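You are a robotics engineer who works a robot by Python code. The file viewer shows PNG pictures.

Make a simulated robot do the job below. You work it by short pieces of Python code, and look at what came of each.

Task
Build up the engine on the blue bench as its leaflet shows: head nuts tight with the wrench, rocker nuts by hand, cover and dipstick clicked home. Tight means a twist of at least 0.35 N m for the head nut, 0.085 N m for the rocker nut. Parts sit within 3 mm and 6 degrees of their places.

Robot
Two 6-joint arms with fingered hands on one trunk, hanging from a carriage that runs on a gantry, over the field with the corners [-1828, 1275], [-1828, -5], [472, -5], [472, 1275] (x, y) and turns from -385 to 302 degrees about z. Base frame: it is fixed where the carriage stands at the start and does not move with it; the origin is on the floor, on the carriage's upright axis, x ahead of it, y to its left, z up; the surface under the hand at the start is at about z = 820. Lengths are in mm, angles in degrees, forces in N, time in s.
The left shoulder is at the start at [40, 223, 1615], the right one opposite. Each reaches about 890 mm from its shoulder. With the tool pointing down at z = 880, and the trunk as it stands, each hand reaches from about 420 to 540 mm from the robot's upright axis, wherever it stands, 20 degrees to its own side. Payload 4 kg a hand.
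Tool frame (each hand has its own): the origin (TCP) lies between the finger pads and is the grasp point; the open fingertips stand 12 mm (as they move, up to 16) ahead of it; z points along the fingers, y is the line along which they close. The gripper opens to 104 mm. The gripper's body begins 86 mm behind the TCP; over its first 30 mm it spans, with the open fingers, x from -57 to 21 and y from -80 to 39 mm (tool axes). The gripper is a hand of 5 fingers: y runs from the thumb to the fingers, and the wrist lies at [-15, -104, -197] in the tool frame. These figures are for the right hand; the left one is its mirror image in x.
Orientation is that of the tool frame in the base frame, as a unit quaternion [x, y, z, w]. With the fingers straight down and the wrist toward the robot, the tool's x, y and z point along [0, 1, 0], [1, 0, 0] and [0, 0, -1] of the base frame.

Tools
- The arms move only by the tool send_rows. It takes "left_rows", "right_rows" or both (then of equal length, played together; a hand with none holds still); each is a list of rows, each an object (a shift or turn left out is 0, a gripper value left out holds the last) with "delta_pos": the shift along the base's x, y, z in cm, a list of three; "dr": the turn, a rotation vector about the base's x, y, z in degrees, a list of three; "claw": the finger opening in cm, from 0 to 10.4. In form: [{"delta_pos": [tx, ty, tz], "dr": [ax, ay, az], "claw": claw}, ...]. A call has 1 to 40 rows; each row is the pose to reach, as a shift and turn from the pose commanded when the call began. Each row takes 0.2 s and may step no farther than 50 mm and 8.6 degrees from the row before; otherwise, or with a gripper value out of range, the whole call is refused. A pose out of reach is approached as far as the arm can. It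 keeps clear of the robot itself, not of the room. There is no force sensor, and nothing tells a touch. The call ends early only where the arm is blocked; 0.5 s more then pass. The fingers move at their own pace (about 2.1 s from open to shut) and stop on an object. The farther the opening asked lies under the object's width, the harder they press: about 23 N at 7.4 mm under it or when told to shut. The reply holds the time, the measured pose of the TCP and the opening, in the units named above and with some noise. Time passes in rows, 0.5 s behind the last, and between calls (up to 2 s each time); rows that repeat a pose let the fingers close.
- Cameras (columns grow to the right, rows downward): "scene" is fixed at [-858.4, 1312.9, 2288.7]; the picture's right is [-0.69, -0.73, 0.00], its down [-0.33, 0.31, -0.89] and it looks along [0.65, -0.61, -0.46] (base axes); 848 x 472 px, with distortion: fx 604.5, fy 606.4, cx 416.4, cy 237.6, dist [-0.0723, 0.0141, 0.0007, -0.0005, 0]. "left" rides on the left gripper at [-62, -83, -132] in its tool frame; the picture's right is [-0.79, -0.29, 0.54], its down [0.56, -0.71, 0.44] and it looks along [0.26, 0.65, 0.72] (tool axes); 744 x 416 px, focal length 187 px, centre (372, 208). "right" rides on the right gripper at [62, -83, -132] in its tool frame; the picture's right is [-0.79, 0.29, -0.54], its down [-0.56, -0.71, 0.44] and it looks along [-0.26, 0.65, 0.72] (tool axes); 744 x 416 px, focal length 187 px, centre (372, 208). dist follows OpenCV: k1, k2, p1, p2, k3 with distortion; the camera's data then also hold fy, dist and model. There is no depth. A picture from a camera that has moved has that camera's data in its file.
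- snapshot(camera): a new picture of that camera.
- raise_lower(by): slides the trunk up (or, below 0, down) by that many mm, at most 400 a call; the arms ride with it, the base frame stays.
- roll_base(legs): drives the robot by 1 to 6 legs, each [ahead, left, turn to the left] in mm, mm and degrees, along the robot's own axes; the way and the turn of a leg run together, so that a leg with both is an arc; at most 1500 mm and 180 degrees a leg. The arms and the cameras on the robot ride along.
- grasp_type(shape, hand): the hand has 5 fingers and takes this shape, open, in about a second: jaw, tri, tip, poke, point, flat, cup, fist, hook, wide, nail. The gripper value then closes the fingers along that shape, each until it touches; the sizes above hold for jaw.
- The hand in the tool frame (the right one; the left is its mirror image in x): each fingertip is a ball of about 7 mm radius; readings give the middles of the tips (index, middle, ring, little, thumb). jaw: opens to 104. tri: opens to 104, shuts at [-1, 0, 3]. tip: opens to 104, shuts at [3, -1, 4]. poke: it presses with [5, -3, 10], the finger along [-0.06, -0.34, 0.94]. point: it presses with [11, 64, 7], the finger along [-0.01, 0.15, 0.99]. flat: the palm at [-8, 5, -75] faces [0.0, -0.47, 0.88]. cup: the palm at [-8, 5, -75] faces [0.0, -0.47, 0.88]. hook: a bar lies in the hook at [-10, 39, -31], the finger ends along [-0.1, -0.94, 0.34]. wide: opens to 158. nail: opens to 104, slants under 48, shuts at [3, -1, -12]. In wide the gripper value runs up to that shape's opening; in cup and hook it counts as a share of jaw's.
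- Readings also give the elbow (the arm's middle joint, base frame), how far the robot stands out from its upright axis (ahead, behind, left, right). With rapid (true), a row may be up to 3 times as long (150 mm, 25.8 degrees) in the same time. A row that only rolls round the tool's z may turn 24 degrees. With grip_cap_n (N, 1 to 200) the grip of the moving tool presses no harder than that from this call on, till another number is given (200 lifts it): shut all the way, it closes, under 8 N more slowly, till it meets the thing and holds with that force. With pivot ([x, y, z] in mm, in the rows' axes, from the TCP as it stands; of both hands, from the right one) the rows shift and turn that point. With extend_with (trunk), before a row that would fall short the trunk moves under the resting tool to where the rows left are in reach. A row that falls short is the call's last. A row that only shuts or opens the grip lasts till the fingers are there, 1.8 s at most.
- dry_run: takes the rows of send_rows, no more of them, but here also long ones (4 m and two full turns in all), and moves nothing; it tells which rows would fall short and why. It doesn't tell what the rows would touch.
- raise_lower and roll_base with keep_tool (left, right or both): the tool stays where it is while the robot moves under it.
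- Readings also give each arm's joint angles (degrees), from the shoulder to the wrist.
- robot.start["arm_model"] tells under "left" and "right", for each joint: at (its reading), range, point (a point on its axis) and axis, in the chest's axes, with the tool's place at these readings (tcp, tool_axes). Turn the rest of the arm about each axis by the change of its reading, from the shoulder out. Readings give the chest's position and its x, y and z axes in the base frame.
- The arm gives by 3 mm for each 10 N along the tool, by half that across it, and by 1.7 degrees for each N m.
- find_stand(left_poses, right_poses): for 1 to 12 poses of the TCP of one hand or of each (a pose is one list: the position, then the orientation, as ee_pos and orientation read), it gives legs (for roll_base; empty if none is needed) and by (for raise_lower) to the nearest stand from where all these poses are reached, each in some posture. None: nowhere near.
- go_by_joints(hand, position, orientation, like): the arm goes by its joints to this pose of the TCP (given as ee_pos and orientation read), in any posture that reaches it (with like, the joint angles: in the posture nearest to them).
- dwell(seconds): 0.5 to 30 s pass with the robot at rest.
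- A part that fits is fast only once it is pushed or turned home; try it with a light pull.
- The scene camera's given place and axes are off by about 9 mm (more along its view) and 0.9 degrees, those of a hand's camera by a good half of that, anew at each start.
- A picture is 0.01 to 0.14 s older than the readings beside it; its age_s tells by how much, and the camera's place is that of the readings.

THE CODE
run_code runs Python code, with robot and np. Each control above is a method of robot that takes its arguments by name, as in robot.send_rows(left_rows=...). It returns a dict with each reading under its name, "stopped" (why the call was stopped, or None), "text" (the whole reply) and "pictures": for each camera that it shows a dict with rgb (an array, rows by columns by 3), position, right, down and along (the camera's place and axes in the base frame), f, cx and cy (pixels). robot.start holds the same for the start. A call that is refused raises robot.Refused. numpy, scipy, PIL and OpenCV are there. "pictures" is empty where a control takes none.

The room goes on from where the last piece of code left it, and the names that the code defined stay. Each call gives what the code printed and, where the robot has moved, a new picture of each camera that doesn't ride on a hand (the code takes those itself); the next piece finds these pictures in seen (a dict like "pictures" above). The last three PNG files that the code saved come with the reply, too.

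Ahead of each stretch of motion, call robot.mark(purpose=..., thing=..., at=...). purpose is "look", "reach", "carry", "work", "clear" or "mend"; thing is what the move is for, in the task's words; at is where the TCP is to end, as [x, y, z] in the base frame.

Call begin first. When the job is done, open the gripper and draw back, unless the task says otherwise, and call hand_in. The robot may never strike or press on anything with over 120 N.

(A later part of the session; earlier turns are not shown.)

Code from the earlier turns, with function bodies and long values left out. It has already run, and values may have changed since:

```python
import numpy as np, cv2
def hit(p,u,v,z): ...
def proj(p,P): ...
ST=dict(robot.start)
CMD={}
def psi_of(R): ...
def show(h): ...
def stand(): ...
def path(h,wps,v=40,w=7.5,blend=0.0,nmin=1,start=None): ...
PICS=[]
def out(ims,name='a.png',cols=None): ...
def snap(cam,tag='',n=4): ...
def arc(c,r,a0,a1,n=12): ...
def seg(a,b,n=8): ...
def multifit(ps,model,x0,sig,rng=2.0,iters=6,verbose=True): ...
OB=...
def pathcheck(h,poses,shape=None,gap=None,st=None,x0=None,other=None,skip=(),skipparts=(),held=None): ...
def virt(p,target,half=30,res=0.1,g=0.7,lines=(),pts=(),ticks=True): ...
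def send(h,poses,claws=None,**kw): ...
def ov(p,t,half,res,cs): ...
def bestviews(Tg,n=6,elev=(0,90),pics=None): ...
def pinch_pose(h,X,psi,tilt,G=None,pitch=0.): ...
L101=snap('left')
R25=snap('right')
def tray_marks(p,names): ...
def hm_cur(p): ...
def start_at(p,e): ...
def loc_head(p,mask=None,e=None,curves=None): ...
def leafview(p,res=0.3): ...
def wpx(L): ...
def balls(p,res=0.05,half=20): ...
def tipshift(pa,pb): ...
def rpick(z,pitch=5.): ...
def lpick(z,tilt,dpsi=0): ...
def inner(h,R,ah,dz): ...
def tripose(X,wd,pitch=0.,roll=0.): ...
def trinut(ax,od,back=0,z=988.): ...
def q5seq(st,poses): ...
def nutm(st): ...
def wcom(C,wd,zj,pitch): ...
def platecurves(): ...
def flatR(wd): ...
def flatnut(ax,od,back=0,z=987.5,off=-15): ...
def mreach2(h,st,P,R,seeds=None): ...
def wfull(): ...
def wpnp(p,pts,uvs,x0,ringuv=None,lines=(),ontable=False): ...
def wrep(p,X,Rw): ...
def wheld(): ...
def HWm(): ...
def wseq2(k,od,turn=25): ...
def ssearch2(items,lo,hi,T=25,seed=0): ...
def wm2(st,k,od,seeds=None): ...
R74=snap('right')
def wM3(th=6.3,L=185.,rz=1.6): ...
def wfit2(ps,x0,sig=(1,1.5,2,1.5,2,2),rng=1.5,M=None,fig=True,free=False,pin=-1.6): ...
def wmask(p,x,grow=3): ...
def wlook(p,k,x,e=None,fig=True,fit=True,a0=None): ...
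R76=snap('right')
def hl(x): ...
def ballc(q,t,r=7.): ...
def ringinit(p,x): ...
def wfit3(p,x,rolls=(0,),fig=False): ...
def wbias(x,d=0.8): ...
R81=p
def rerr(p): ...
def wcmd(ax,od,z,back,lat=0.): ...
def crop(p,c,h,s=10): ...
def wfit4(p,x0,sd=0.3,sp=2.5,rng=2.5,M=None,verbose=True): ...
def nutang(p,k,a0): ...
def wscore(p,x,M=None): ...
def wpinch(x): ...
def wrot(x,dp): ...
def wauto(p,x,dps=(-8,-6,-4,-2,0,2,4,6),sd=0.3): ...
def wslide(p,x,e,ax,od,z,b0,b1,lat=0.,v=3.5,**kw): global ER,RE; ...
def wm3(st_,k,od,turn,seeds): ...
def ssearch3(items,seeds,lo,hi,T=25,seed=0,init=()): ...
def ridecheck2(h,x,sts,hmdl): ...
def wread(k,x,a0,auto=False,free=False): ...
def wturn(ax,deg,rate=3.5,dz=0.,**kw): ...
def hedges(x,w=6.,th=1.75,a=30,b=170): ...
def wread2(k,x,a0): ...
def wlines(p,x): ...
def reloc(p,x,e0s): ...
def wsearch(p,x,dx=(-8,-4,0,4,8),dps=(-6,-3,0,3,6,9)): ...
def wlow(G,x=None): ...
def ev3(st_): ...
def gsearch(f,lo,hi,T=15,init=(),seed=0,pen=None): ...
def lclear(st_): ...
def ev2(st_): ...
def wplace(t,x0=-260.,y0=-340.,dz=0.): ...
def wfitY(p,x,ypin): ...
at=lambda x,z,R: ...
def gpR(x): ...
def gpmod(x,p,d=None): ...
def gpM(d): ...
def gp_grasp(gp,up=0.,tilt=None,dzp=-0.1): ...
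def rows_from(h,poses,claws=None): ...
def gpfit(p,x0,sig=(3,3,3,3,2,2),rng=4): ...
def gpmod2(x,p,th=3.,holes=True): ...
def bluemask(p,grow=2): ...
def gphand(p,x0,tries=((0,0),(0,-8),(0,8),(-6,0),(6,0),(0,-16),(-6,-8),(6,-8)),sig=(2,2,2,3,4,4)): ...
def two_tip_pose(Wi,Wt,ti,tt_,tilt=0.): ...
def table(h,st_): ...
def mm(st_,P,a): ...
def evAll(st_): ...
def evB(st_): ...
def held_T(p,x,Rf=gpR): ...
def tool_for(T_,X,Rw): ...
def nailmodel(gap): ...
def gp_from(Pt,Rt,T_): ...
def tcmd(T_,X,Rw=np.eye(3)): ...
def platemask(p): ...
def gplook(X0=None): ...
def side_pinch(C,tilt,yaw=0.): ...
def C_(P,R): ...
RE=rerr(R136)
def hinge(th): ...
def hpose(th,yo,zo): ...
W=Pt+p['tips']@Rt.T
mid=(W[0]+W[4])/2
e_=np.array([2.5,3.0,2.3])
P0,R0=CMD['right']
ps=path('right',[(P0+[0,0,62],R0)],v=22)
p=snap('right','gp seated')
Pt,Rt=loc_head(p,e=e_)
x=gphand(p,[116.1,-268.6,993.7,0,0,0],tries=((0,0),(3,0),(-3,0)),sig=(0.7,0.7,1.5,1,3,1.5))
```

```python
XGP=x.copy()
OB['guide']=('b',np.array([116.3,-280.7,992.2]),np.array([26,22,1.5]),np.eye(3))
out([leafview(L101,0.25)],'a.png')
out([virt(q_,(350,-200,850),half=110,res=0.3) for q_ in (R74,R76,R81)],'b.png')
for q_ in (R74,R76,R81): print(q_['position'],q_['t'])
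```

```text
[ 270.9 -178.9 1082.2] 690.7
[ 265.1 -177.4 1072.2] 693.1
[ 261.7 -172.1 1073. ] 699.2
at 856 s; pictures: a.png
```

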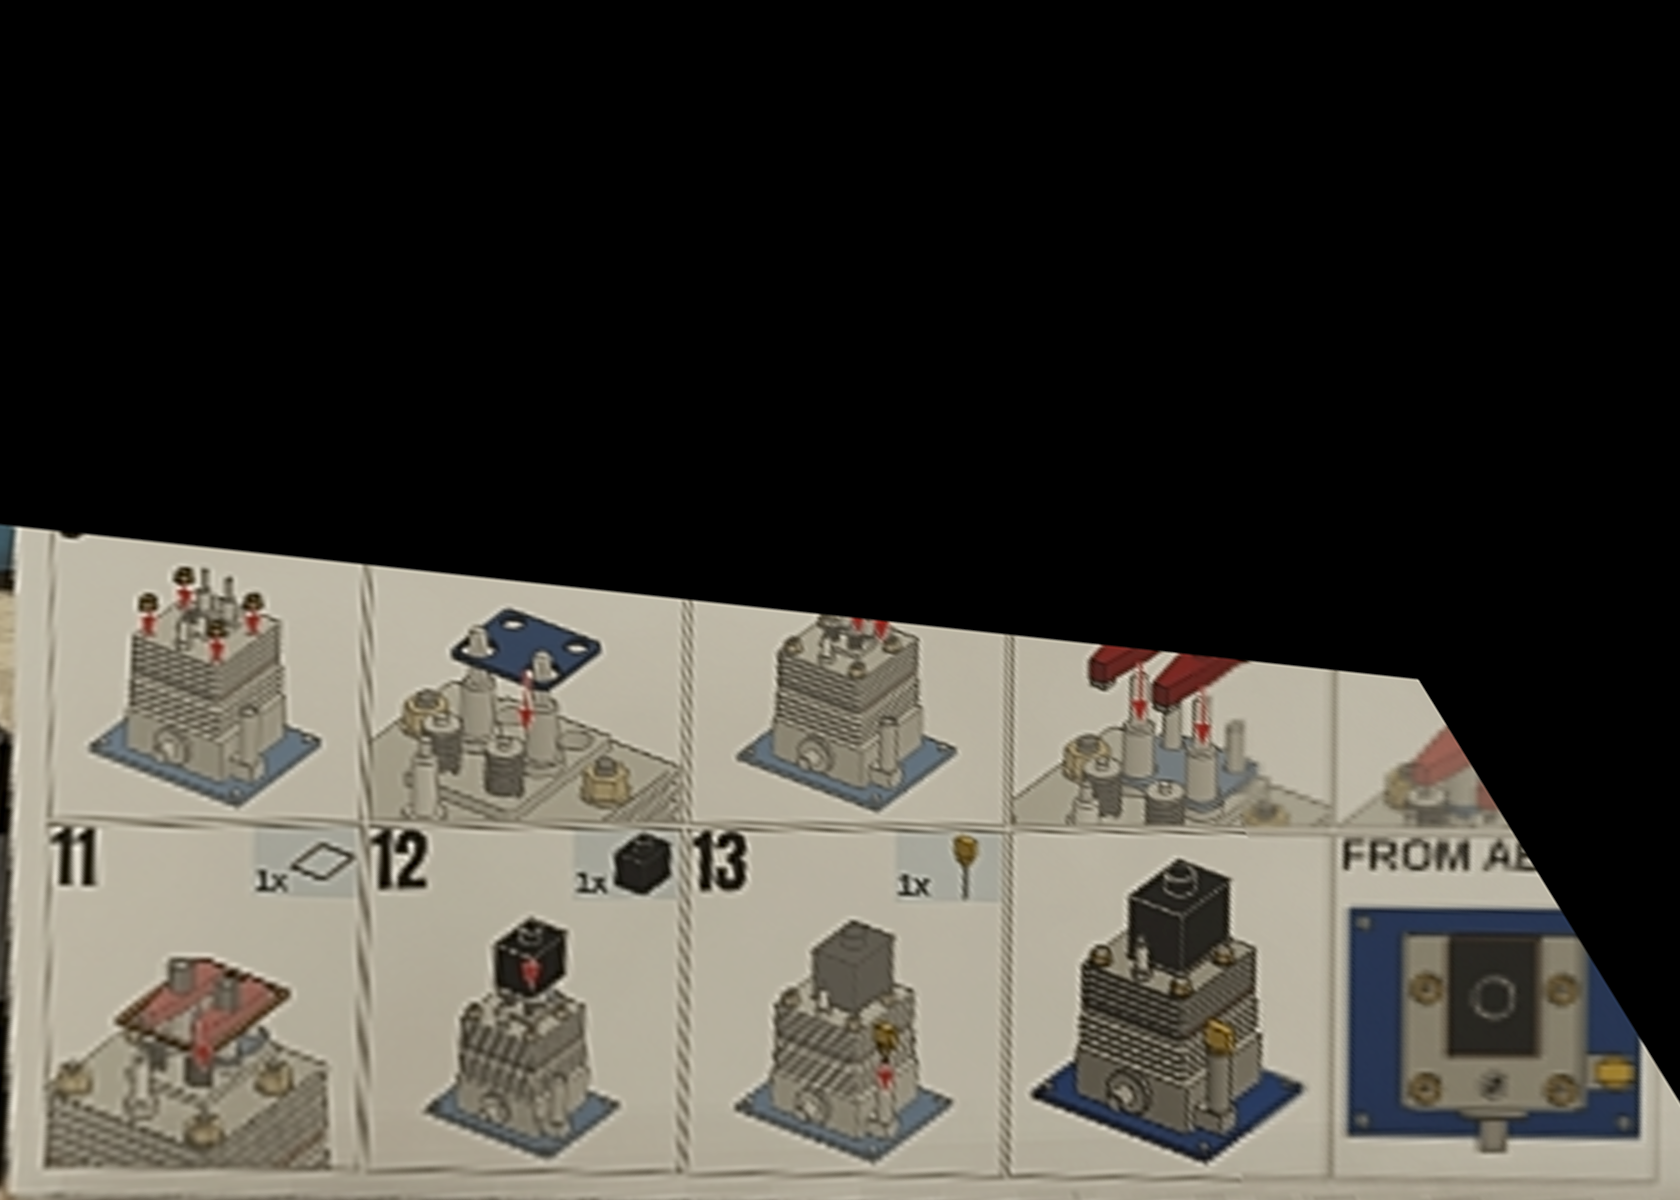

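```python
ez=np.array([0,-0.58,1]);ez/=np.linalg.norm(ez)
o=np.array([604,-398.4-0.58*(1085-830),1085])
for nm,a,b in (('s8',212,160),('s9',293,160),('s10',373,160)):
    print(nm,bestviews(o-[a,0,0]-ez*b,n=6,elev=(-40,90)))
for T_ in ((341,-166,880),(397,-165.5,880),(349,-257,835),(276,-327,835),(380,-190,830)): print(T_,bestviews(T_,n=10))
out([leafview(R25,0.25)[380:860,600:]],'a.png')
out([virt(q_,(350,-200,850),half=90,res=0.3) for q_ in (R74,R76,R81)],'c.png')
```

```text
s8 [(151, 13, 21, 115), (187, 183, 13, 94), (187, 184, 13, 94), (196, 182, 17, 94), (234, 7, 32, 91), (263, 8, 11, 85)]
s9 [(202, 183, 12, 73), (202, 184, 12, 74), (208, 7, 31, 72), (211, 182, 16, 74), (222, 62, 2, -168), (226, 63, 4, -171)]
s10 [(75, 45, -4, -169), (162, 61, 2, -163), (162, 62, 2, -163), (166, 63, 6, -167), (179, 60, 12, -162), (182, 55, 6, -157)]
(341, -166, 880) [(100, 8, 59, -5), (100, 10, 59, -5), (151, 236, 68, -172), (151, 237, 68, -171), (152, 241, 68, -176), (152, 242, 68, -176), (153, 260, 78, 160), (154, 261, 77, 162), (155, 238, 69, -172), (156, 259, 75, 149)]
(397, -165.5, 880) [(100, 8, 81, -22), (101, 10, 81, -21), (104, 190, 69, 38), (105, 189, 69, 37), (121, 188, 71, 39), (157, 238, 56, -175), (158, 235, 58, -174), (162, 258, 58, 158), (172, 243, 54, -178), (173, 244, 54, 180)]
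(349, -257, 835) [(130, 12, 66, -119), (148, 11, 69, -117), (155, 183, 79, 25), (155, 184, 79, 25), (160, 13, 71, -117), (169, 182, 81, 26), (170, 140, 46, 29), (170, 189, 48, 55), (170, 190, 48, 55), (171, 141, 46, 29)]
(276, -327, 835) [(105, 12, 72, 21), (124, 11, 74, 19), (136, 13, 75, 19), (213, 140, 32, 35), (213, 141, 32, 35), (217, 7, 60, 41), (226, 139, 35, 35), (229, 8, 39, 48), (229, 10, 39, 48), (237, 251, 73, 66)]
(380, -190, 830) [(145, 140, 58, 3), (145, 141, 58, 3), (152, 8, 77, 26), (152, 10, 77, 27), (153, 190, 66, 45), (154, 189, 66, 44), (160, 139, 61, 3), (169, 188, 68, 45), (192, 260, 71, 154), (195, 261, 70, 155)]
at 856 s; pictures: a.png, c.png
```

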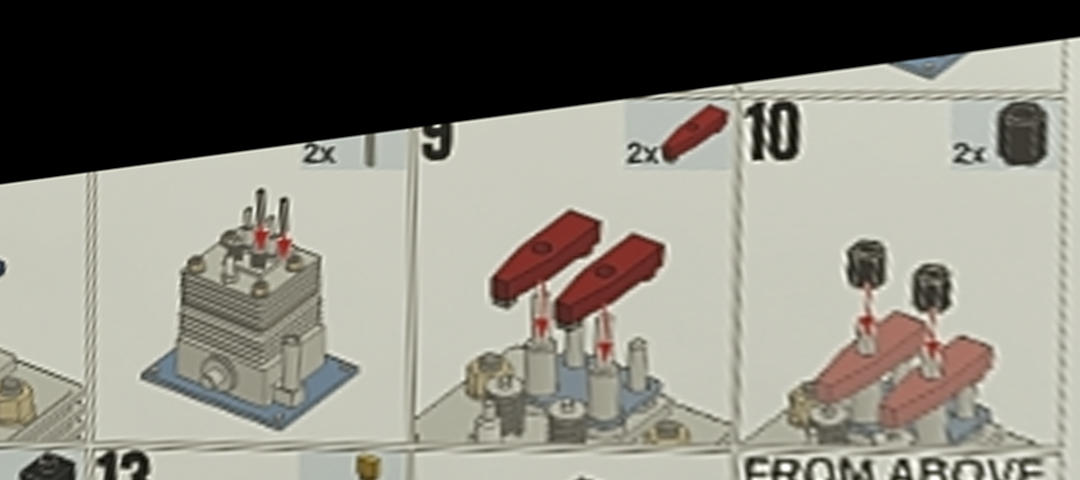

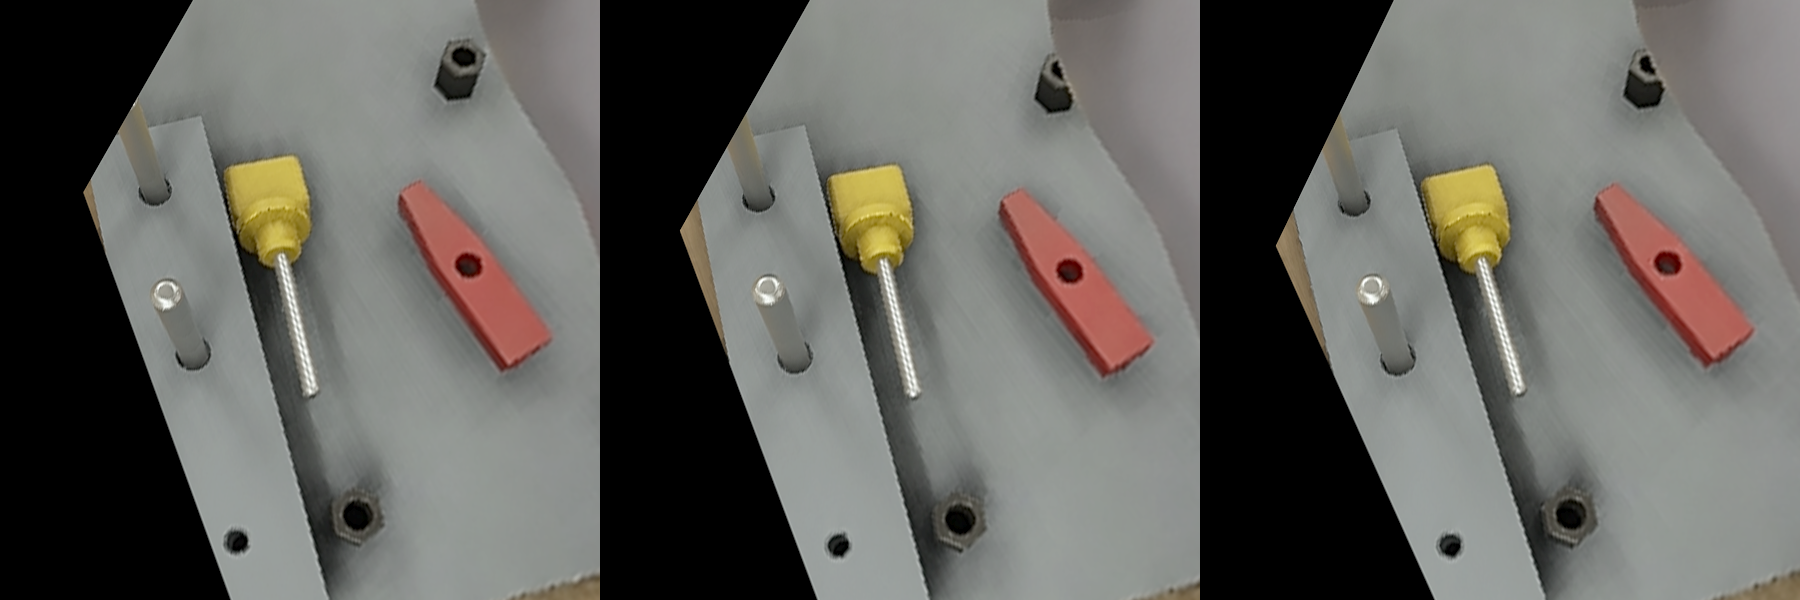

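```python
byid={q_['id']:q_ for q_ in PICS if 'id' in q_}
out([virt(byid[i],(369,-166,868),half=50,res=0.2) for i in (8,140,183,190,236,260)],'a.png',cols=3)
for i in (8,140,183,190,236,260): print(i,byid[i]['cam'],byid[i]['t'],byid[i]['position'],byid[i]['d'])
```

```text
8 left 13.7 [ 415.4 -172.9 1004.1] [ 0.2 -0.5  0.1  0.   0.  -0. ]
140 left 258.6 [ 479.3 -184.2  990. ] [ 1.9  0.5 -1.2 -0.   0.4  0.1]
183 right 484.6 [ 376.8 -244.3  996.6] [ 0.7 -1.   1.8 -0.1  0.2 -0.3]
190 right 502.8 [ 432.  -138.2  995.9] [0. 0. 0. 0. 0. 0.]
236 right 693.1 [ 265.1 -177.3 1072.2] [-1.9  2.7  0.2  0.1  0.1  0.1]
260 right 730.9 [ 302.3 -151.7 1076.2] [-1.4  0.7  0.5 -0.  -0.  -0.1]
at 856 s; pictures: a.png
```

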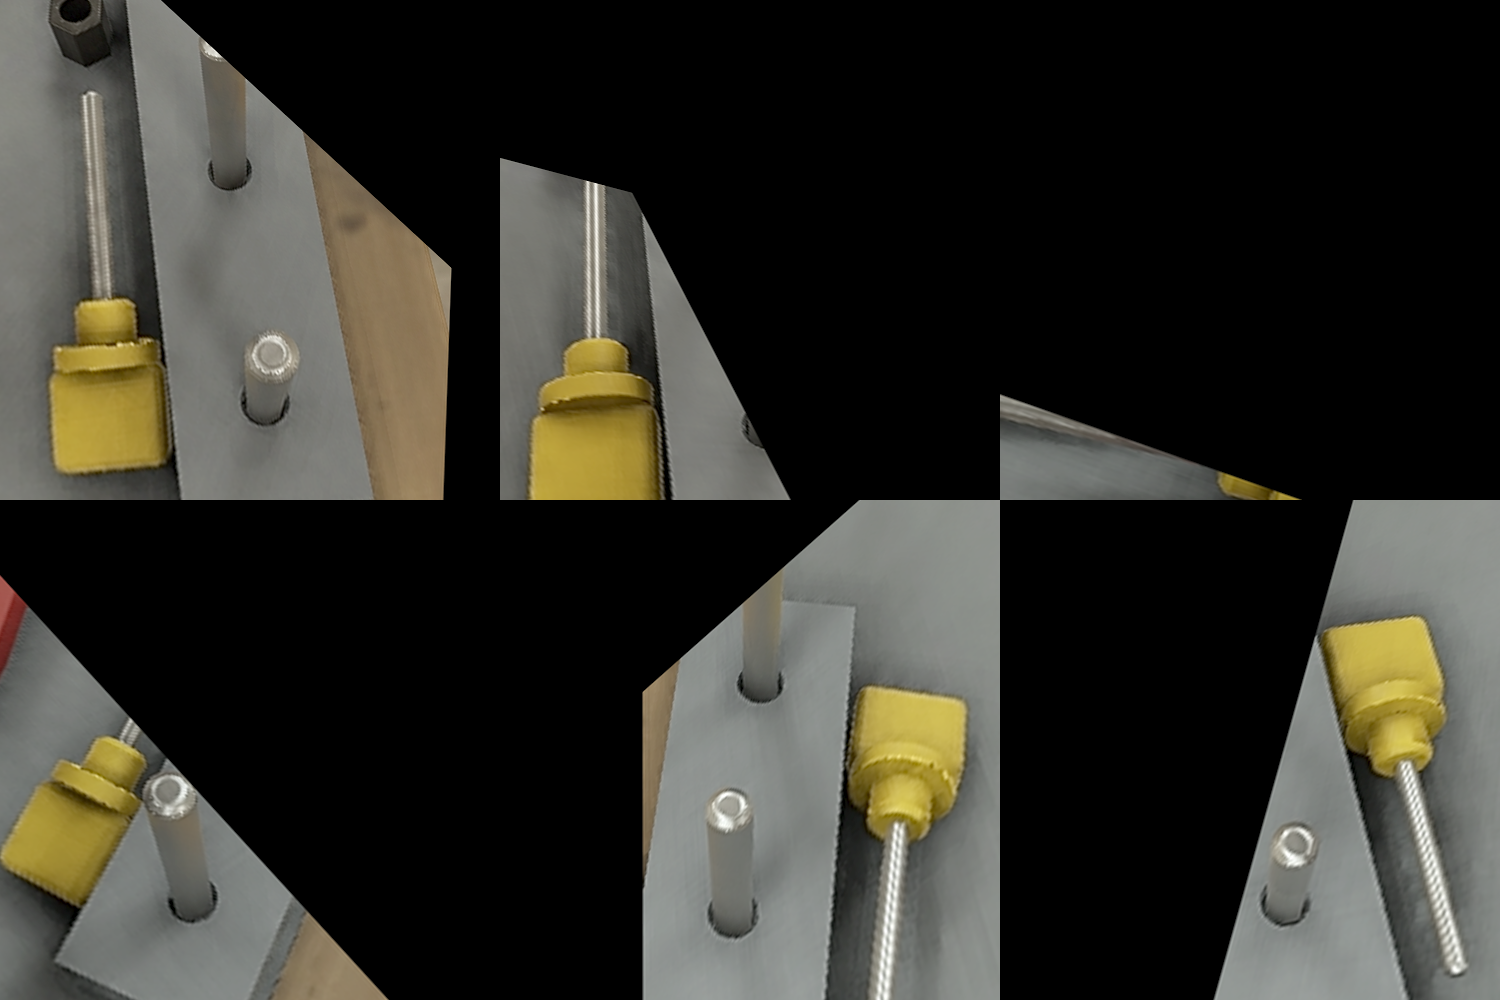

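```python
def cylsil(A,B_,r,p,n=10):
    A=np.array(A,float);B_=np.array(B_,float);a=(B_-A)/np.linalg.norm(B_-A);c=p['position']-A;c=c-a*(c@a);d=np.linalg.norm(c);c/=d;t=np.cross(a,c)
    return [(seg(A+r*(c*r/d+s*t*np.sqrt(1-(r/d)**2)),B_+r*(c*r/d+s*t*np.sqrt(1-(r/d)**2)),n),0) for s in (-1,1)]
def circ(C,a,r,a0=0,a1=360,n=20,p=None):
    a=np.array(a,float);a/=np.linalg.norm(a);c=(p['position']-C) if p is not None else np.array([1,0.3,0.]);c=c-a*(c@a);c/=np.linalg.norm(c);t=np.cross(a,c);s=np.radians(np.linspace(a0,a1,n))
    return np.array(C)+r*(np.cos(s)[:,None]*c+np.sin(s)[:,None]*t)
RODR=4.0
def rodm(x,p,l0=3.5,l1=44,hole=False):
    T0=x[:3];a=np.array([x[3],x[4],1.])*[np.pi/180,np.pi/180,1];a/=np.linalg.norm(a)
    cs=cylsil(T0-l0*a,T0-l1*a,RODR,p)+[(circ(T0-2.2*a,a,RODR,110,250,10,p),0)]
    return cs
ROD={}
for k,x0,ids in (('r1',[341,-166,895,0,0],(8,236,260)),('r2',[397,-165.5,895,0,0],(8,190))):
    pp=[byid[i] for i in ids]
    for q_ in pp: q_['mask']=None
    x=multifit(pp,rodm,np.array(x0,float),[3,3,3,2,2],rng=3);x=multifit(pp,rodm,x,[3,3,3,2,2],rng=1.3);ROD[k]=x
out([ov(byid[i],ROD[k][:3]-[0,0,20],30,0.12,rodm(ROD[k],byid[i])) for k,i in (('r1',8),('r1',236),('r1',260),('r2',8),('r2',190))],cols=3)
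stn=stand()
for nm,P in (('r1',(341,-166,892)),('r1 up',(341,-166,960)),('r2',(397,-166,892)),('mid',(250,-230,1080)),('hiL',(133,-295,1075)),('loL',(133,-295,1013)),('hiR',(99,-295,1075)),('loR',(99,-295,1013))):
    print(nm,[(a,round(float(mm(stn,P,a)[0]))) for a in range(-180,31,15)])
```

```text
fit [ 338.37 -166.18  900.36    1.96    0.22] sd [0.24 0.08 0.52 0.69 0.18] med [0.88 0.67 0.89]
fit [ 337.47 -166.38  901.17    0.57   -0.16] sd [0.2  0.07 0.5  0.51 0.15] med [0.12 0.12 0.24]
fit [ 396.14 -166.97  894.46   -0.09   -0.05] sd [0.12 0.06 0.3  0.28 0.15] med [0.43 0.36]
fit [ 395.93 -166.87  894.57   -0.52    0.07] sd [0.11 0.06 0.34 0.25 0.14] med [0.2  0.11]
r1 [(-180, 5), (-165, 4), (-150, 4), (-135, 5), (-120, 7), (-105, 9), (-90, 13), (-75, 17), (-60, 22), (-45, 27), (-30, 31), (-15, 34), (0, 34), (15, 28), (30, 18)]
r1 up [(-180, 4), (-165, 3), (-150, 3), (-135, 3), (-120, 5), (-105, 8), (-90, 13), (-75, 19), (-60, 25), (-45, 31), (-30, 33), (-15, 37), (0, 33), (15, 22), (30, 12)]
r2 [(-180, -1), (-165, -2), (-150, -2), (-135, -2), (-120, 0), (-105, 2), (-90, 4), (-75, 8), (-60, 13), (-45, 18), (-30, 22), (-15, 25), (0, 26), (15, 26), (30, 18)]
mid [(-180, -7), (-165, 0), (-150, 6), (-135, 13), (-120, 19), (-105, 25), (-90, 23), (-75, 23), (-60, 24), (-45, 27), (-30, 31), (-15, 37), (0, 33), (15, 19), (30, 5)]
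hiL [(-180, 2), (-165, 8), (-150, 15), (-135, 23), (-120, 33), (-105, 39), (-90, 39), (-75, 34), (-60, 30), (-45, 37), (-30, 33), (-15, 29), (0, 21), (15, 8), (30, -1)]
loL [(-180, 11), (-165, 18), (-150, 25), (-135, 32), (-120, 37), (-105, 38), (-90, 38), (-75, 36), (-60, 35), (-45, 33), (-30, 29), (-15, 24), (0, 19), (15, 11), (30, -1)]
hiR [(-180, 4), (-165, 10), (-150, 18), (-135, 27), (-120, 39), (-105, 41), (-90, 34), (-75, 19), (-60, 19), (-45, 33), (-30, 31), (-15, 26), (0, 20), (15, 7), (30, 1)]
loR [(-180, 13), (-165, 19), (-150, 27), (-135, 35), (-120, 37), (-105, 37), (-90, 37), (-75, 31), (-60, 31), (-45, 31), (-30, 26), (-15, 21), (0, 14), (15, -1), (30, -6)]
at 856 s; pictures: a.png
```

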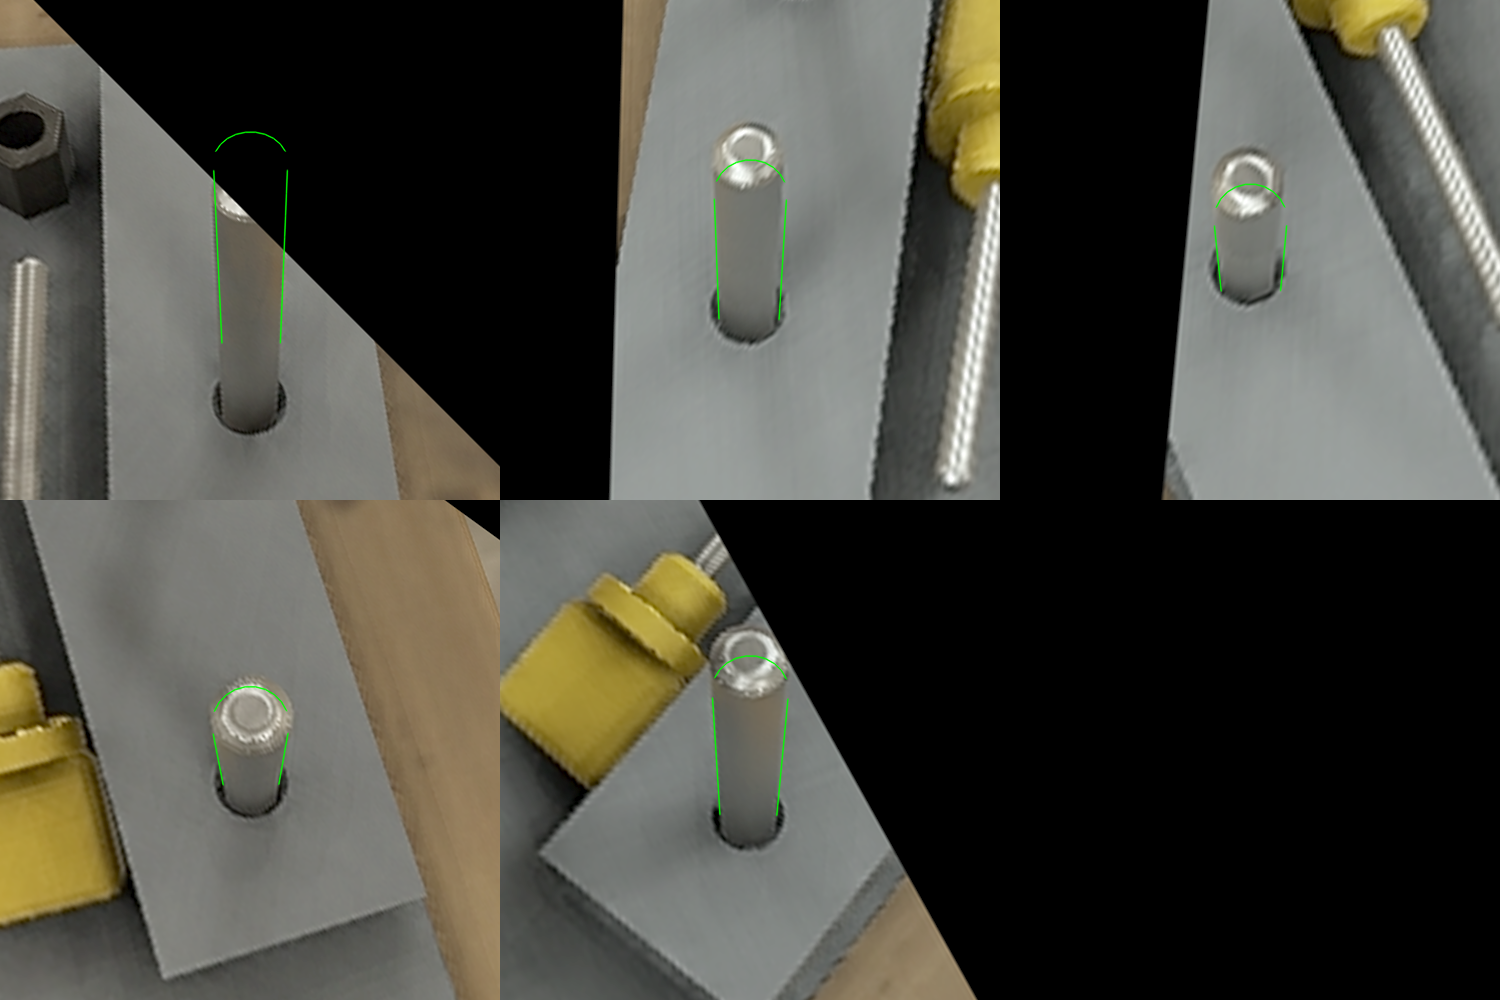

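```python
def Vof(i,k): virt(byid[i],ROD[k][:3]-[0,0,20],half=30,res=0.12);return dict(byid[i]['V'])
V1={i:Vof(i,'r1') for i in (8,236,260)};V2={i:Vof(i,'r2') for i in (8,190)}
print('r1 hole',hit(V1[8],250,402,847),hit(V1[236],249,314,847),hit(V1[260],247,272,847))
print('r2 hole',hit(V2[8],251,282,847),hit(V2[190],249,317,847))
for z in (893,896,899,902):
    print(z,'r1',hit(V1[8],248,178,z),hit(V1[236],250,147,z),hit(V1[260],250,177,z),'r2',hit(V2[8],250,211,z),hit(V2[190],249,154,z))
```

```text
r1 hole [ 341.3 -166.7  847. ] [ 340.9 -165.7  847. ] [ 340.9 -167.3  847. ]
r2 hole [ 396.3 -166.8  847. ] [ 395.9 -167.1  847. ]
893 r1 [ 335.4 -166.4  893. ] [ 345.6 -165.2  893. ] [ 343.1 -168.7  893. ] r2 [ 394.8 -166.5  893. ] [ 393.  -169.3  893. ]
896 r1 [ 337.5 -166.6  896. ] [ 344.2 -165.4  896. ] [ 342.5 -168.5  896. ] r2 [ 395.3 -166.7  896. ] [ 394.1 -168.4  896. ]
899 r1 [ 339.7 -166.8  899. ] [ 342.9 -165.6  899. ] [ 341.8 -168.2  899. ] r2 [ 395.9 -166.9  899. ] [ 395.3 -167.5  899. ]
902 r1 [ 341.8 -167.   902. ] [ 341.5 -165.8  902. ] [ 341.1 -167.9  902. ] r2 [ 396.5 -167.   902. ] [ 396.4 -166.6  902. ]
at 856 s; pictures: none, as the robot has not moved
```

```python
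ROD={'r1':np.array([341.2,-166.8,901.5,0,0]),'r2':np.array([396.3,-166.9,901.5,0,0])}
OB.pop('rods',None)
for k in ROD: OB[k]=('c',np.r_[ROD[k][:2],863.],np.array([4.,38.5]),None)
GROD=np.array([3.,-1,3.5])
def rodpose(T0,psi,deep=8.): return pinch_pose('right',np.array(T0[:3])-[0,0,deep],psi,0,G=GROD)
e_=np.array([2.,3.,2.3])
g=rodpose(ROD['r1'],-12);print(g[0],psi_of(g[1]))
P0,R0=CMD['right']
hov=C_(g[0]+[0,0,30],g[1])
ps=path('right',[(P0+[70,18,6],None),(hov[0]+[-25,-12,45],hov[1]),hov],v=45,blend=25)
print(pathcheck('right',ps,'tip',40))
robot.mark(purpose='reach',thing='pushrod',at=list(map(float,g[0])))
send('right',ps,[28]*len(ps));show('right')
p=snap('right','rod1 hover');start_at(p,e_);print(p['tips'])
out([ov(p,ROD['r1'][:3]-[0,0,10],45,0.1,rodm(ROD['r1'],p)+[(arc(np.r_[ROD['r1'][:2],847],4.9,0,360,20),0)]),cv2.resize(p['rgb'],(1610,900))[:,355:1255]])
```

```text
[ 340.8 -169.9  897. ] -25.0
{'margin': 34.1, 'clear': (10.9, 'rstudL', 'thumbtip', 1), 'jump': 10, 'n': 9, 'x': array([ -5.4,  23.6, 102.5,  46. , -66.6, -39. ])}
right t 858.1 P [ 339.6 -172.8  928.1] err [0.8 0.1 3.4] rerr [-0.4 -0.   0.8] psi -24.8 tilt 0.1 gap 29.6 q [ -5.7  23.9 103.3  46.4 -66.7 -39.4]
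[[  7.   21.6   3.5]
 [-10.4  -4.5 -46.7]
 [-26.3  -7.1 -55.2]
 [-42.4 -11.  -61.9]
 [  0.5 -22.3   3.3]]
at 858 s; pictures: scene, a.png
```

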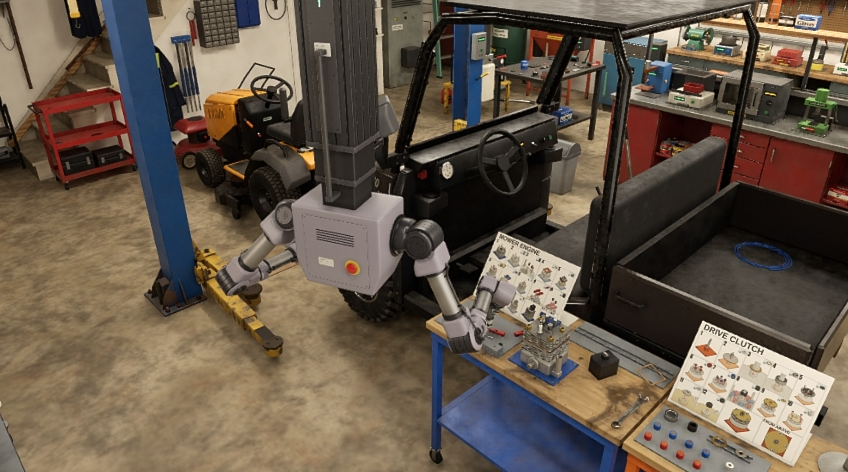

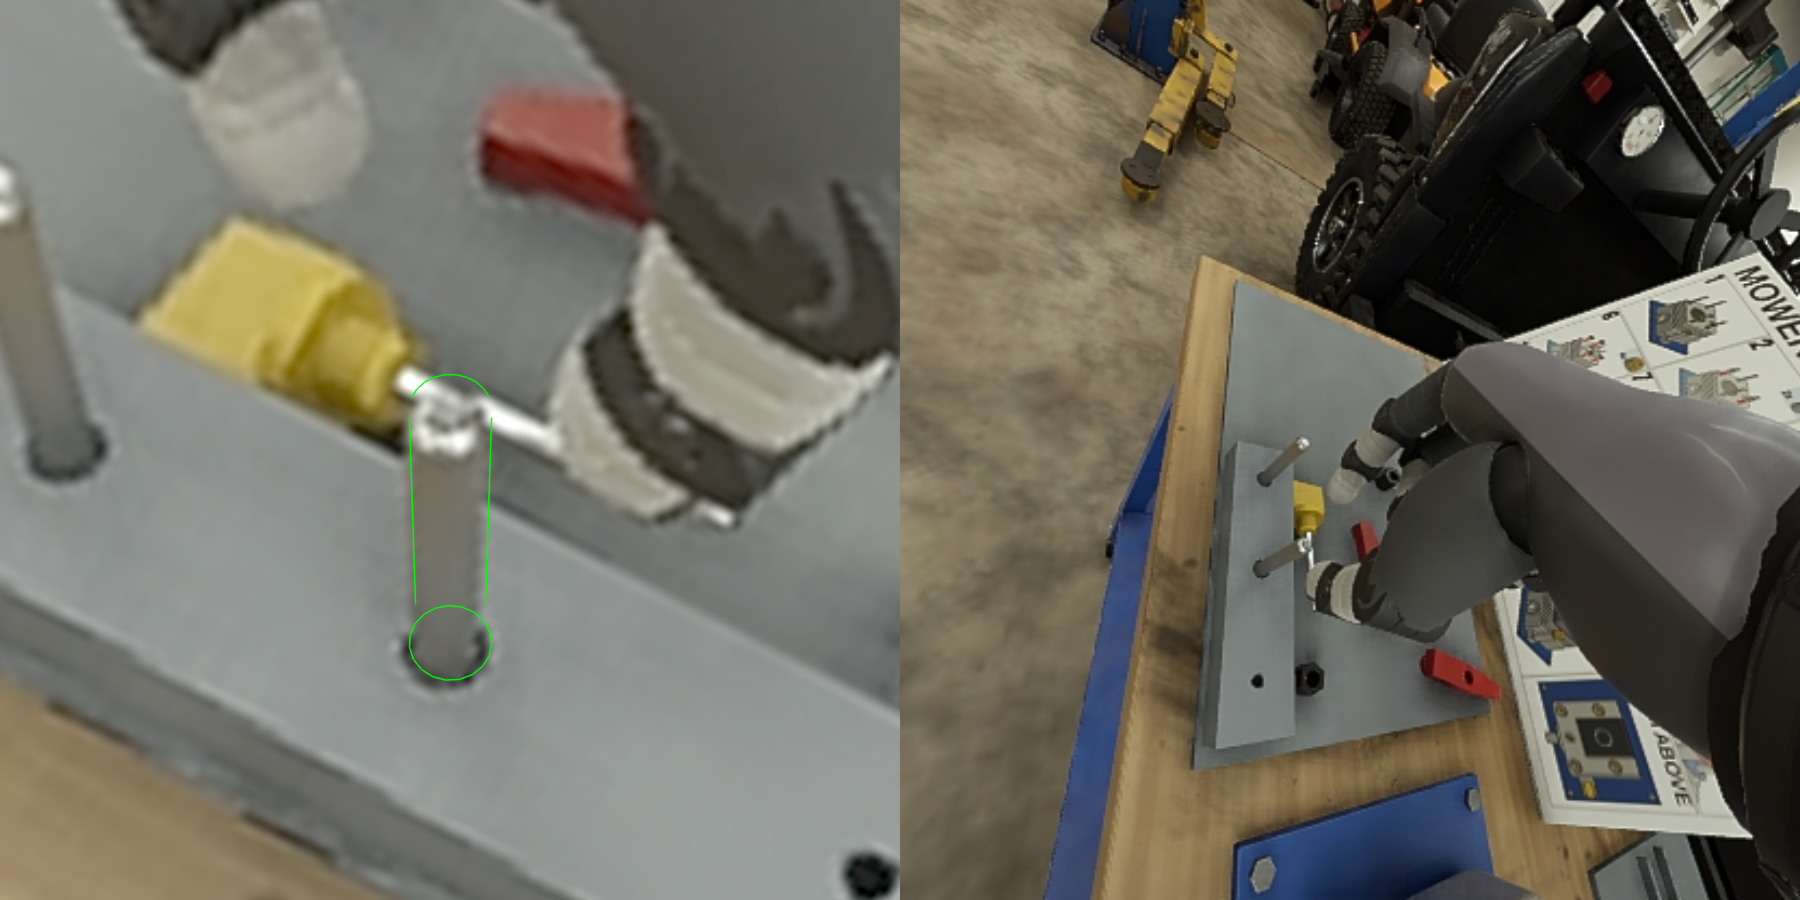

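```python
def rod_marks(p,rods=('r1','r2')):
    cs=[]
    for k in ('r1','r2'):
        C=np.r_[ROD[k][:2],847.]
        if k in rods: cs+=rodm(ROD[k],p,l1=50)+[(circ(C,[0,0,1],4.9,-100,100,10,p),0)]
        else: cs+=[(arc(C,4.9,0,360,20),0)]
    return cs
cs=rod_marks(p)+tray_marks(p,['blk2','rk2'])
Pt,Rt=loc_head(p,curves=cs)
out([ov(p,(340,-190,860),75,0.16,cs)])
print(hit(p,*proj(p,ROD['r1'][:3])[0],901.5))
```

```text
fit [ 0.07  0.    0.02  0.    0.   -0.03] sd [0.37 0.26 0.32 0.07 0.08 0.05] n 131 / 150 med 0.12
tool by camera [ 340.5 -170.7  928.8] minus reading [0.9 2.1 0.7] minus cmd [1.7 2.2 4.1]
[ 341.2 -166.8  901.5]
at 858 s; pictures: a.png
```

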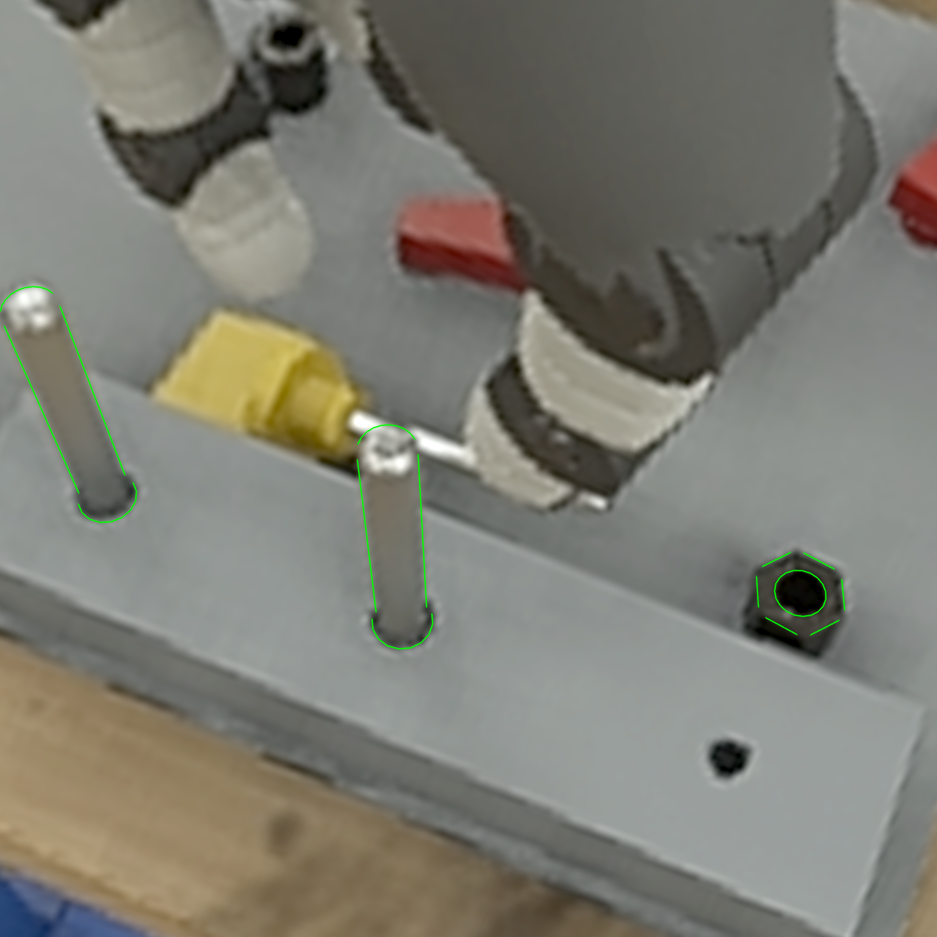

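```python
e_=np.array([1.7,2.2,4.0])
g=rodpose(ROD['r1'],-12)
ps=path('right',[C_(*g)],v=16)
send('right',ps,[22]*len(ps))
send('right',[CMD['right']]*2,[0,0],grip_cap_n=4);show('right')
p=snap('right','rod1 pinch');start_at(p,e_);print(p['tips'])
cs=rod_marks(p)+tray_marks(p,['blk2'])
Pt,Rt=loc_head(p,curves=cs)
print((ROD['r1'][:3]-Pt)@Rt)
out([ov(p,ROD['r1'][:3]-[0,0,15],45,0.1,cs)])
```

```text
right t 861.5 P [ 340.8 -171.3  896.2] err [1.7 0.8 3.2] rerr [-0.4 -0.   0.9] psi -24.7 tilt 0.1 gap 6.5 q [ -4.9  21.5  97.6  46.  -63.8 -43.9]
[[  5.8   8.3   4.2]
 [-10.6  -3.5 -52.4]
 [-26.8  -7.2 -61.4]
 [-42.4  -9.1 -67.5]
 [  0.1  -8.7   1.8]]
fit [ 0.   -0.05 -0.06  0.01 -0.01 -0.01] sd [0.36 0.31 0.28 0.09 0.08 0.07] n 103 / 113 med 0.12
tool by camera [ 341.4 -169.9  897.1] minus reading [0.6 1.4 0.9] minus cmd [2.3 2.3 4.1]
[ 2.7 -1.5 -4.4]
at 861 s; pictures: scene, a.png
```

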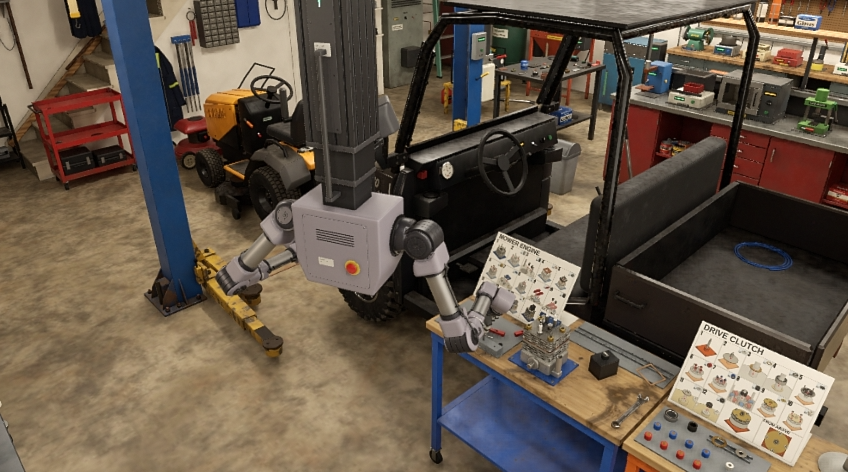

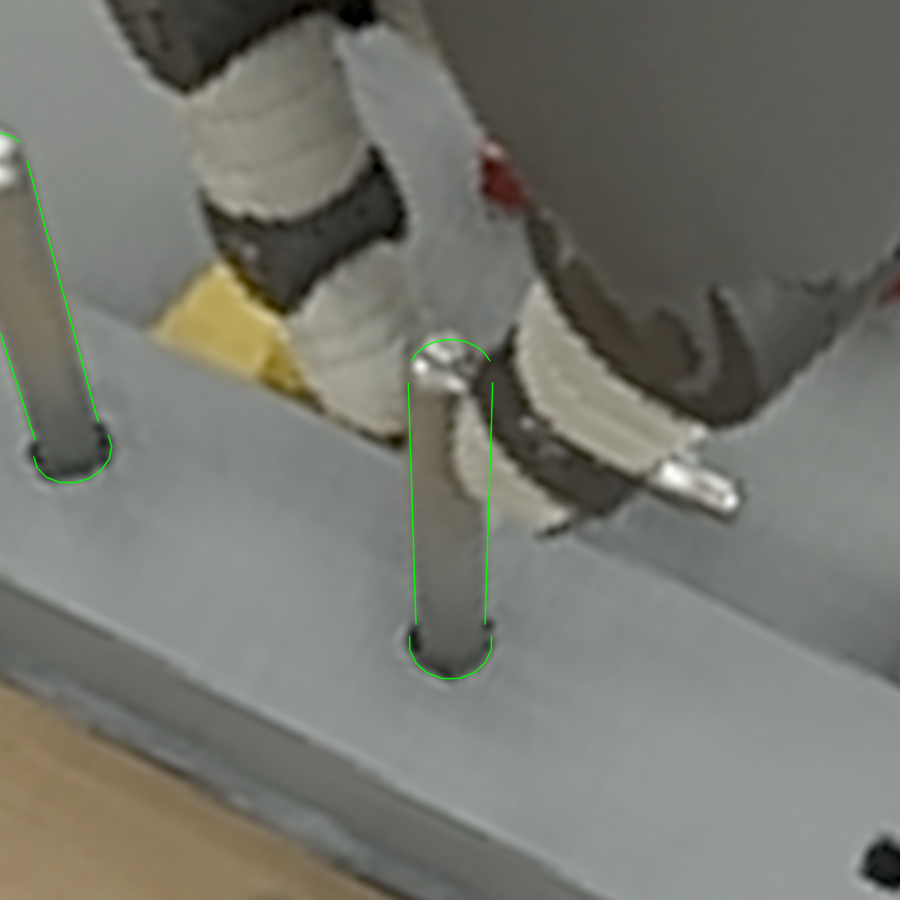

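```python
HOLE={'R':np.array([99.05,-294.5]),'L':np.array([133.0,-294.8])}
P0,R0=CMD['right']
eh=np.array([2.2,3.2,2.4])
g=rodpose(np.r_[HOLE['R'],1082.],-5);gh=(g[0]-eh,RE.T@g[1])
heldrod=np.array([[3,-1,z,4.] for z in np.arange(-2,72,6)])
ps=path('right',[(P0+[0,0,32],R0)],v=12)[:-1]
ps2=path('right',[(P0+[0,0,60],R0),(np.array([250,-255,1070.]),gh[1]),(gh[0]+[60,-3,4],gh[1]),gh],v=30,blend=20,start=ps[-1])
ps=ps+ps2
print(pathcheck('right',ps,'tip',7,held=heldrod,skip=('r1','holder','tray','table')))
robot.mark(purpose='carry',thing='pushrod',at=list(map(float,g[0]-[0,0,62])))
send('right',ps);show('right');e_=eh.copy()
p=snap('right','rod1 over hole');print(p['tips'])
_hm2=hm_cur
def hm_cur(p):
    cs=[c for c in _hm2(p)]
    keep=[]
    for c,s in cs:
        m=(np.abs(c[:,0]-116.1)<27)&(c[:,1]<-256)&(c[:,1]>-304)&(c[:,2]<993)
        if m.mean()<0.5: keep.append((c,s))
    return keep+gpmod2(XGP,p)[:4]
Pt,Rt=loc_head(p,e=e_)
x0=np.r_[Pt+Rt@[2.7,-1.5,-4.4],0,0]
out([ov(p,(105,-290,1030),55,0.12,hm_cur(p)+rodm(x0,p,l1=72)),virt(p,(105,-290,1030),half=55,res=0.12)])
```

```text
{'margin': 33.1, 'clear': (5.3, 'dip', 'held', 0), 'jump': 6, 'n': 17, 'x': array([ 13.6,  60.6,  71.5,  91.4, -78.2, -65.8])}
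right t 865.4 P [  99.  -298.4 1079.2] err [2.1 2.5 4.1] rerr [-0.3 -0.1  0.6] psi -18.1 tilt 0.0 gap 6.4 q [ 12.4  61.6  72.9  92.8 -77.4 -65.6]
[[  5.8   8.3   4.2]
 [ -9.7  -3.8 -53.9]
 [-26.5  -5.6 -63.5]
 [-42.3  -7.6 -69. ]
 [  0.1  -8.7   1.8]]
fit [-0.07  0.07  0.19 -0.04  0.04  0.03] sd [0.28 0.29 0.22 0.07 0.07 0.05] n 298 / 368 med 0.23
tool by camera [  99.5 -298.1 1079.1] minus reading [ 0.5  0.3 -0.1] minus cmd [2.6 2.8 4. ]
at 865 s; pictures: scene, a.png
```

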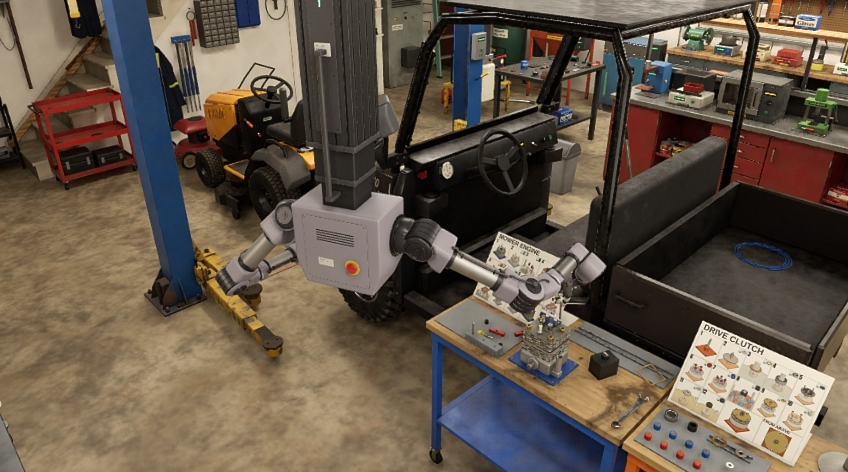

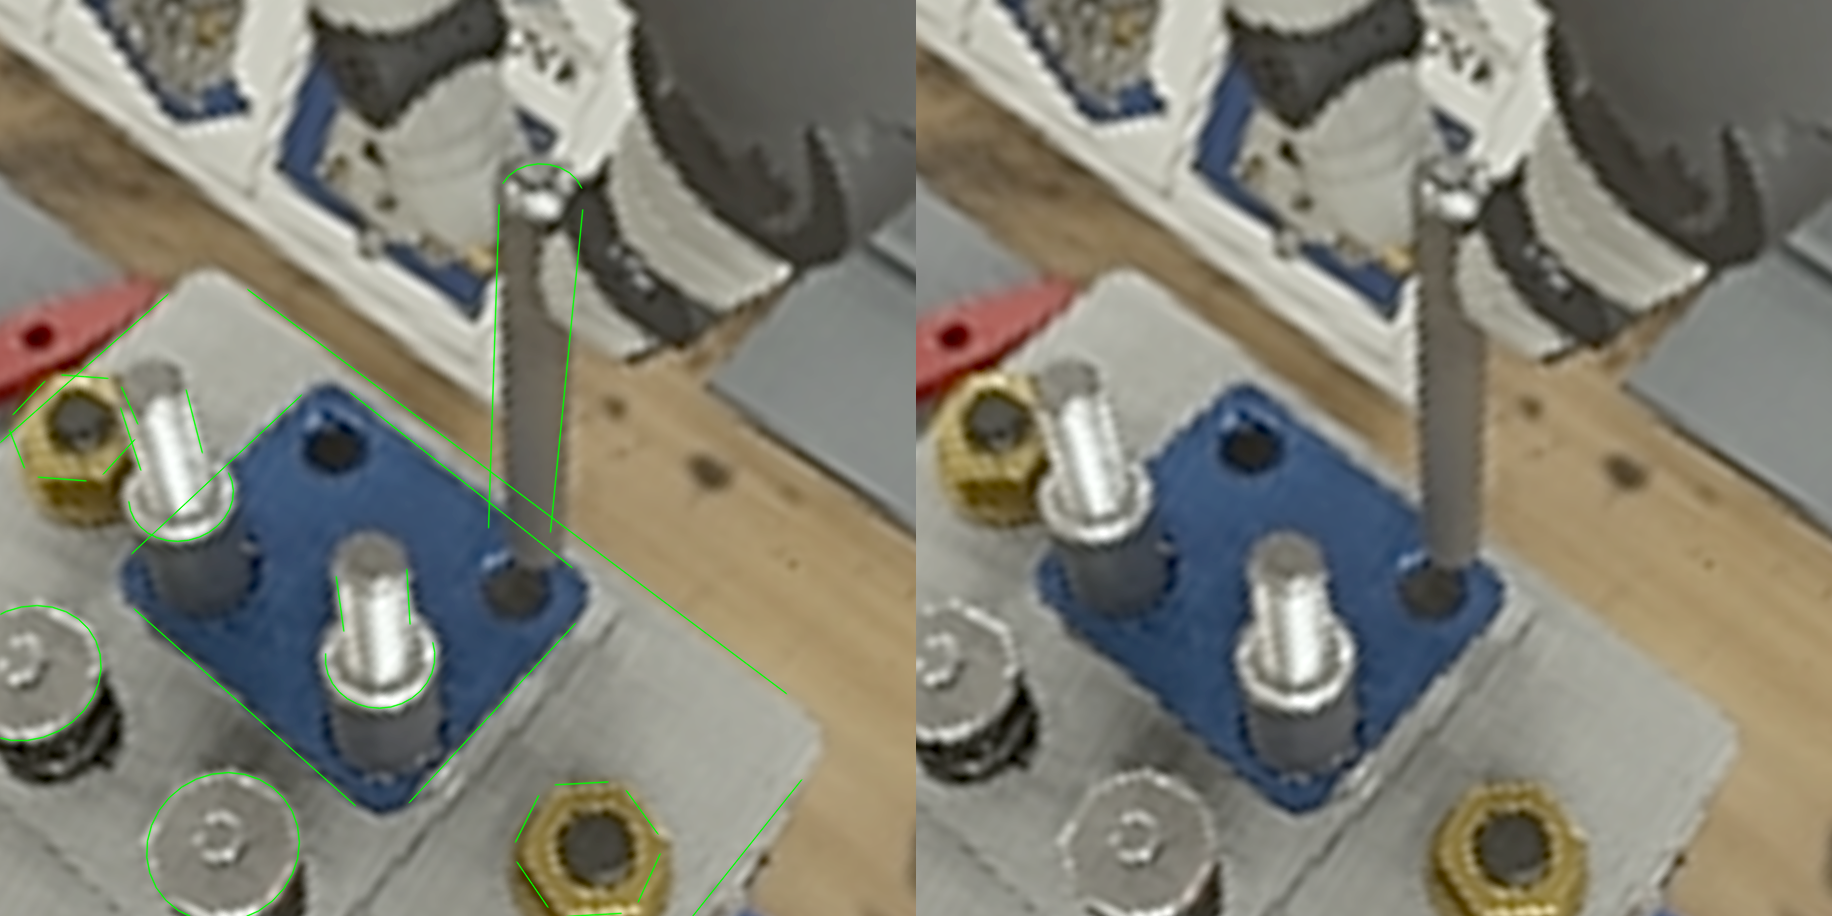

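```python
def rodax(x): 
    a=np.array([x[3],x[4],1.])*[np.pi/180,np.pi/180,1];return a/np.linalg.norm(a)
def rodm2(x,p):
    T0=x[:3];a=rodax(x);Ln=x[5]
    return cylsil(T0-3.5*a,T0-14*a,RODR,p,5)[:1]+cylsil(T0-26*a,T0-(Ln-4)*a,RODR,p,14)+[(circ(T0-2.2*a,a,RODR,120,240,6,p),0),(circ(T0-(Ln-2.2)*a,a,RODR,-70,70,10,p),0)]
p['mask']=None
ims=[]
for Ln in (72,76,80):
    x=multifit([p],rodm2,np.r_[x0[:3],2,0,Ln],[0.5,0.5,0.4,3,0.4,3],rng=2.0,verbose=False);x=multifit([p],rodm2,x,[0.5,0.5,0.4,3,0.4,3],rng=1.0)
    print(x[:3]-x[5]*rodax(x));ims.append(ov(p,(99,-294,1035),36,0.11,rodm2(x,p)))
out(ims)
out([virt(p,(99,-294,1003),half=12,res=0.03,g=0.6)],'b.png')
```

```text
fit [  99.52 -294.94 1083.5     2.4     0.11   74.42] sd [0.27 0.3  0.36 0.4  0.37 1.28] med [0.11]
[  96.4 -295.1 1009.1]
fit [  99.59 -295.06 1083.53    2.26    0.26   75.31] sd [0.28 0.31 0.36 0.39 0.37 1.32] med [0.18]
[  96.6 -295.4 1008.3]
fit [ 100.16 -295.47 1083.84    2.35    0.46   77.15] sd [0.24 0.28 0.34 0.39 0.36 1.28] med [0.1]
[  97.  -296.1 1006.8]
at 865 s; pictures: a.png, b.png
```

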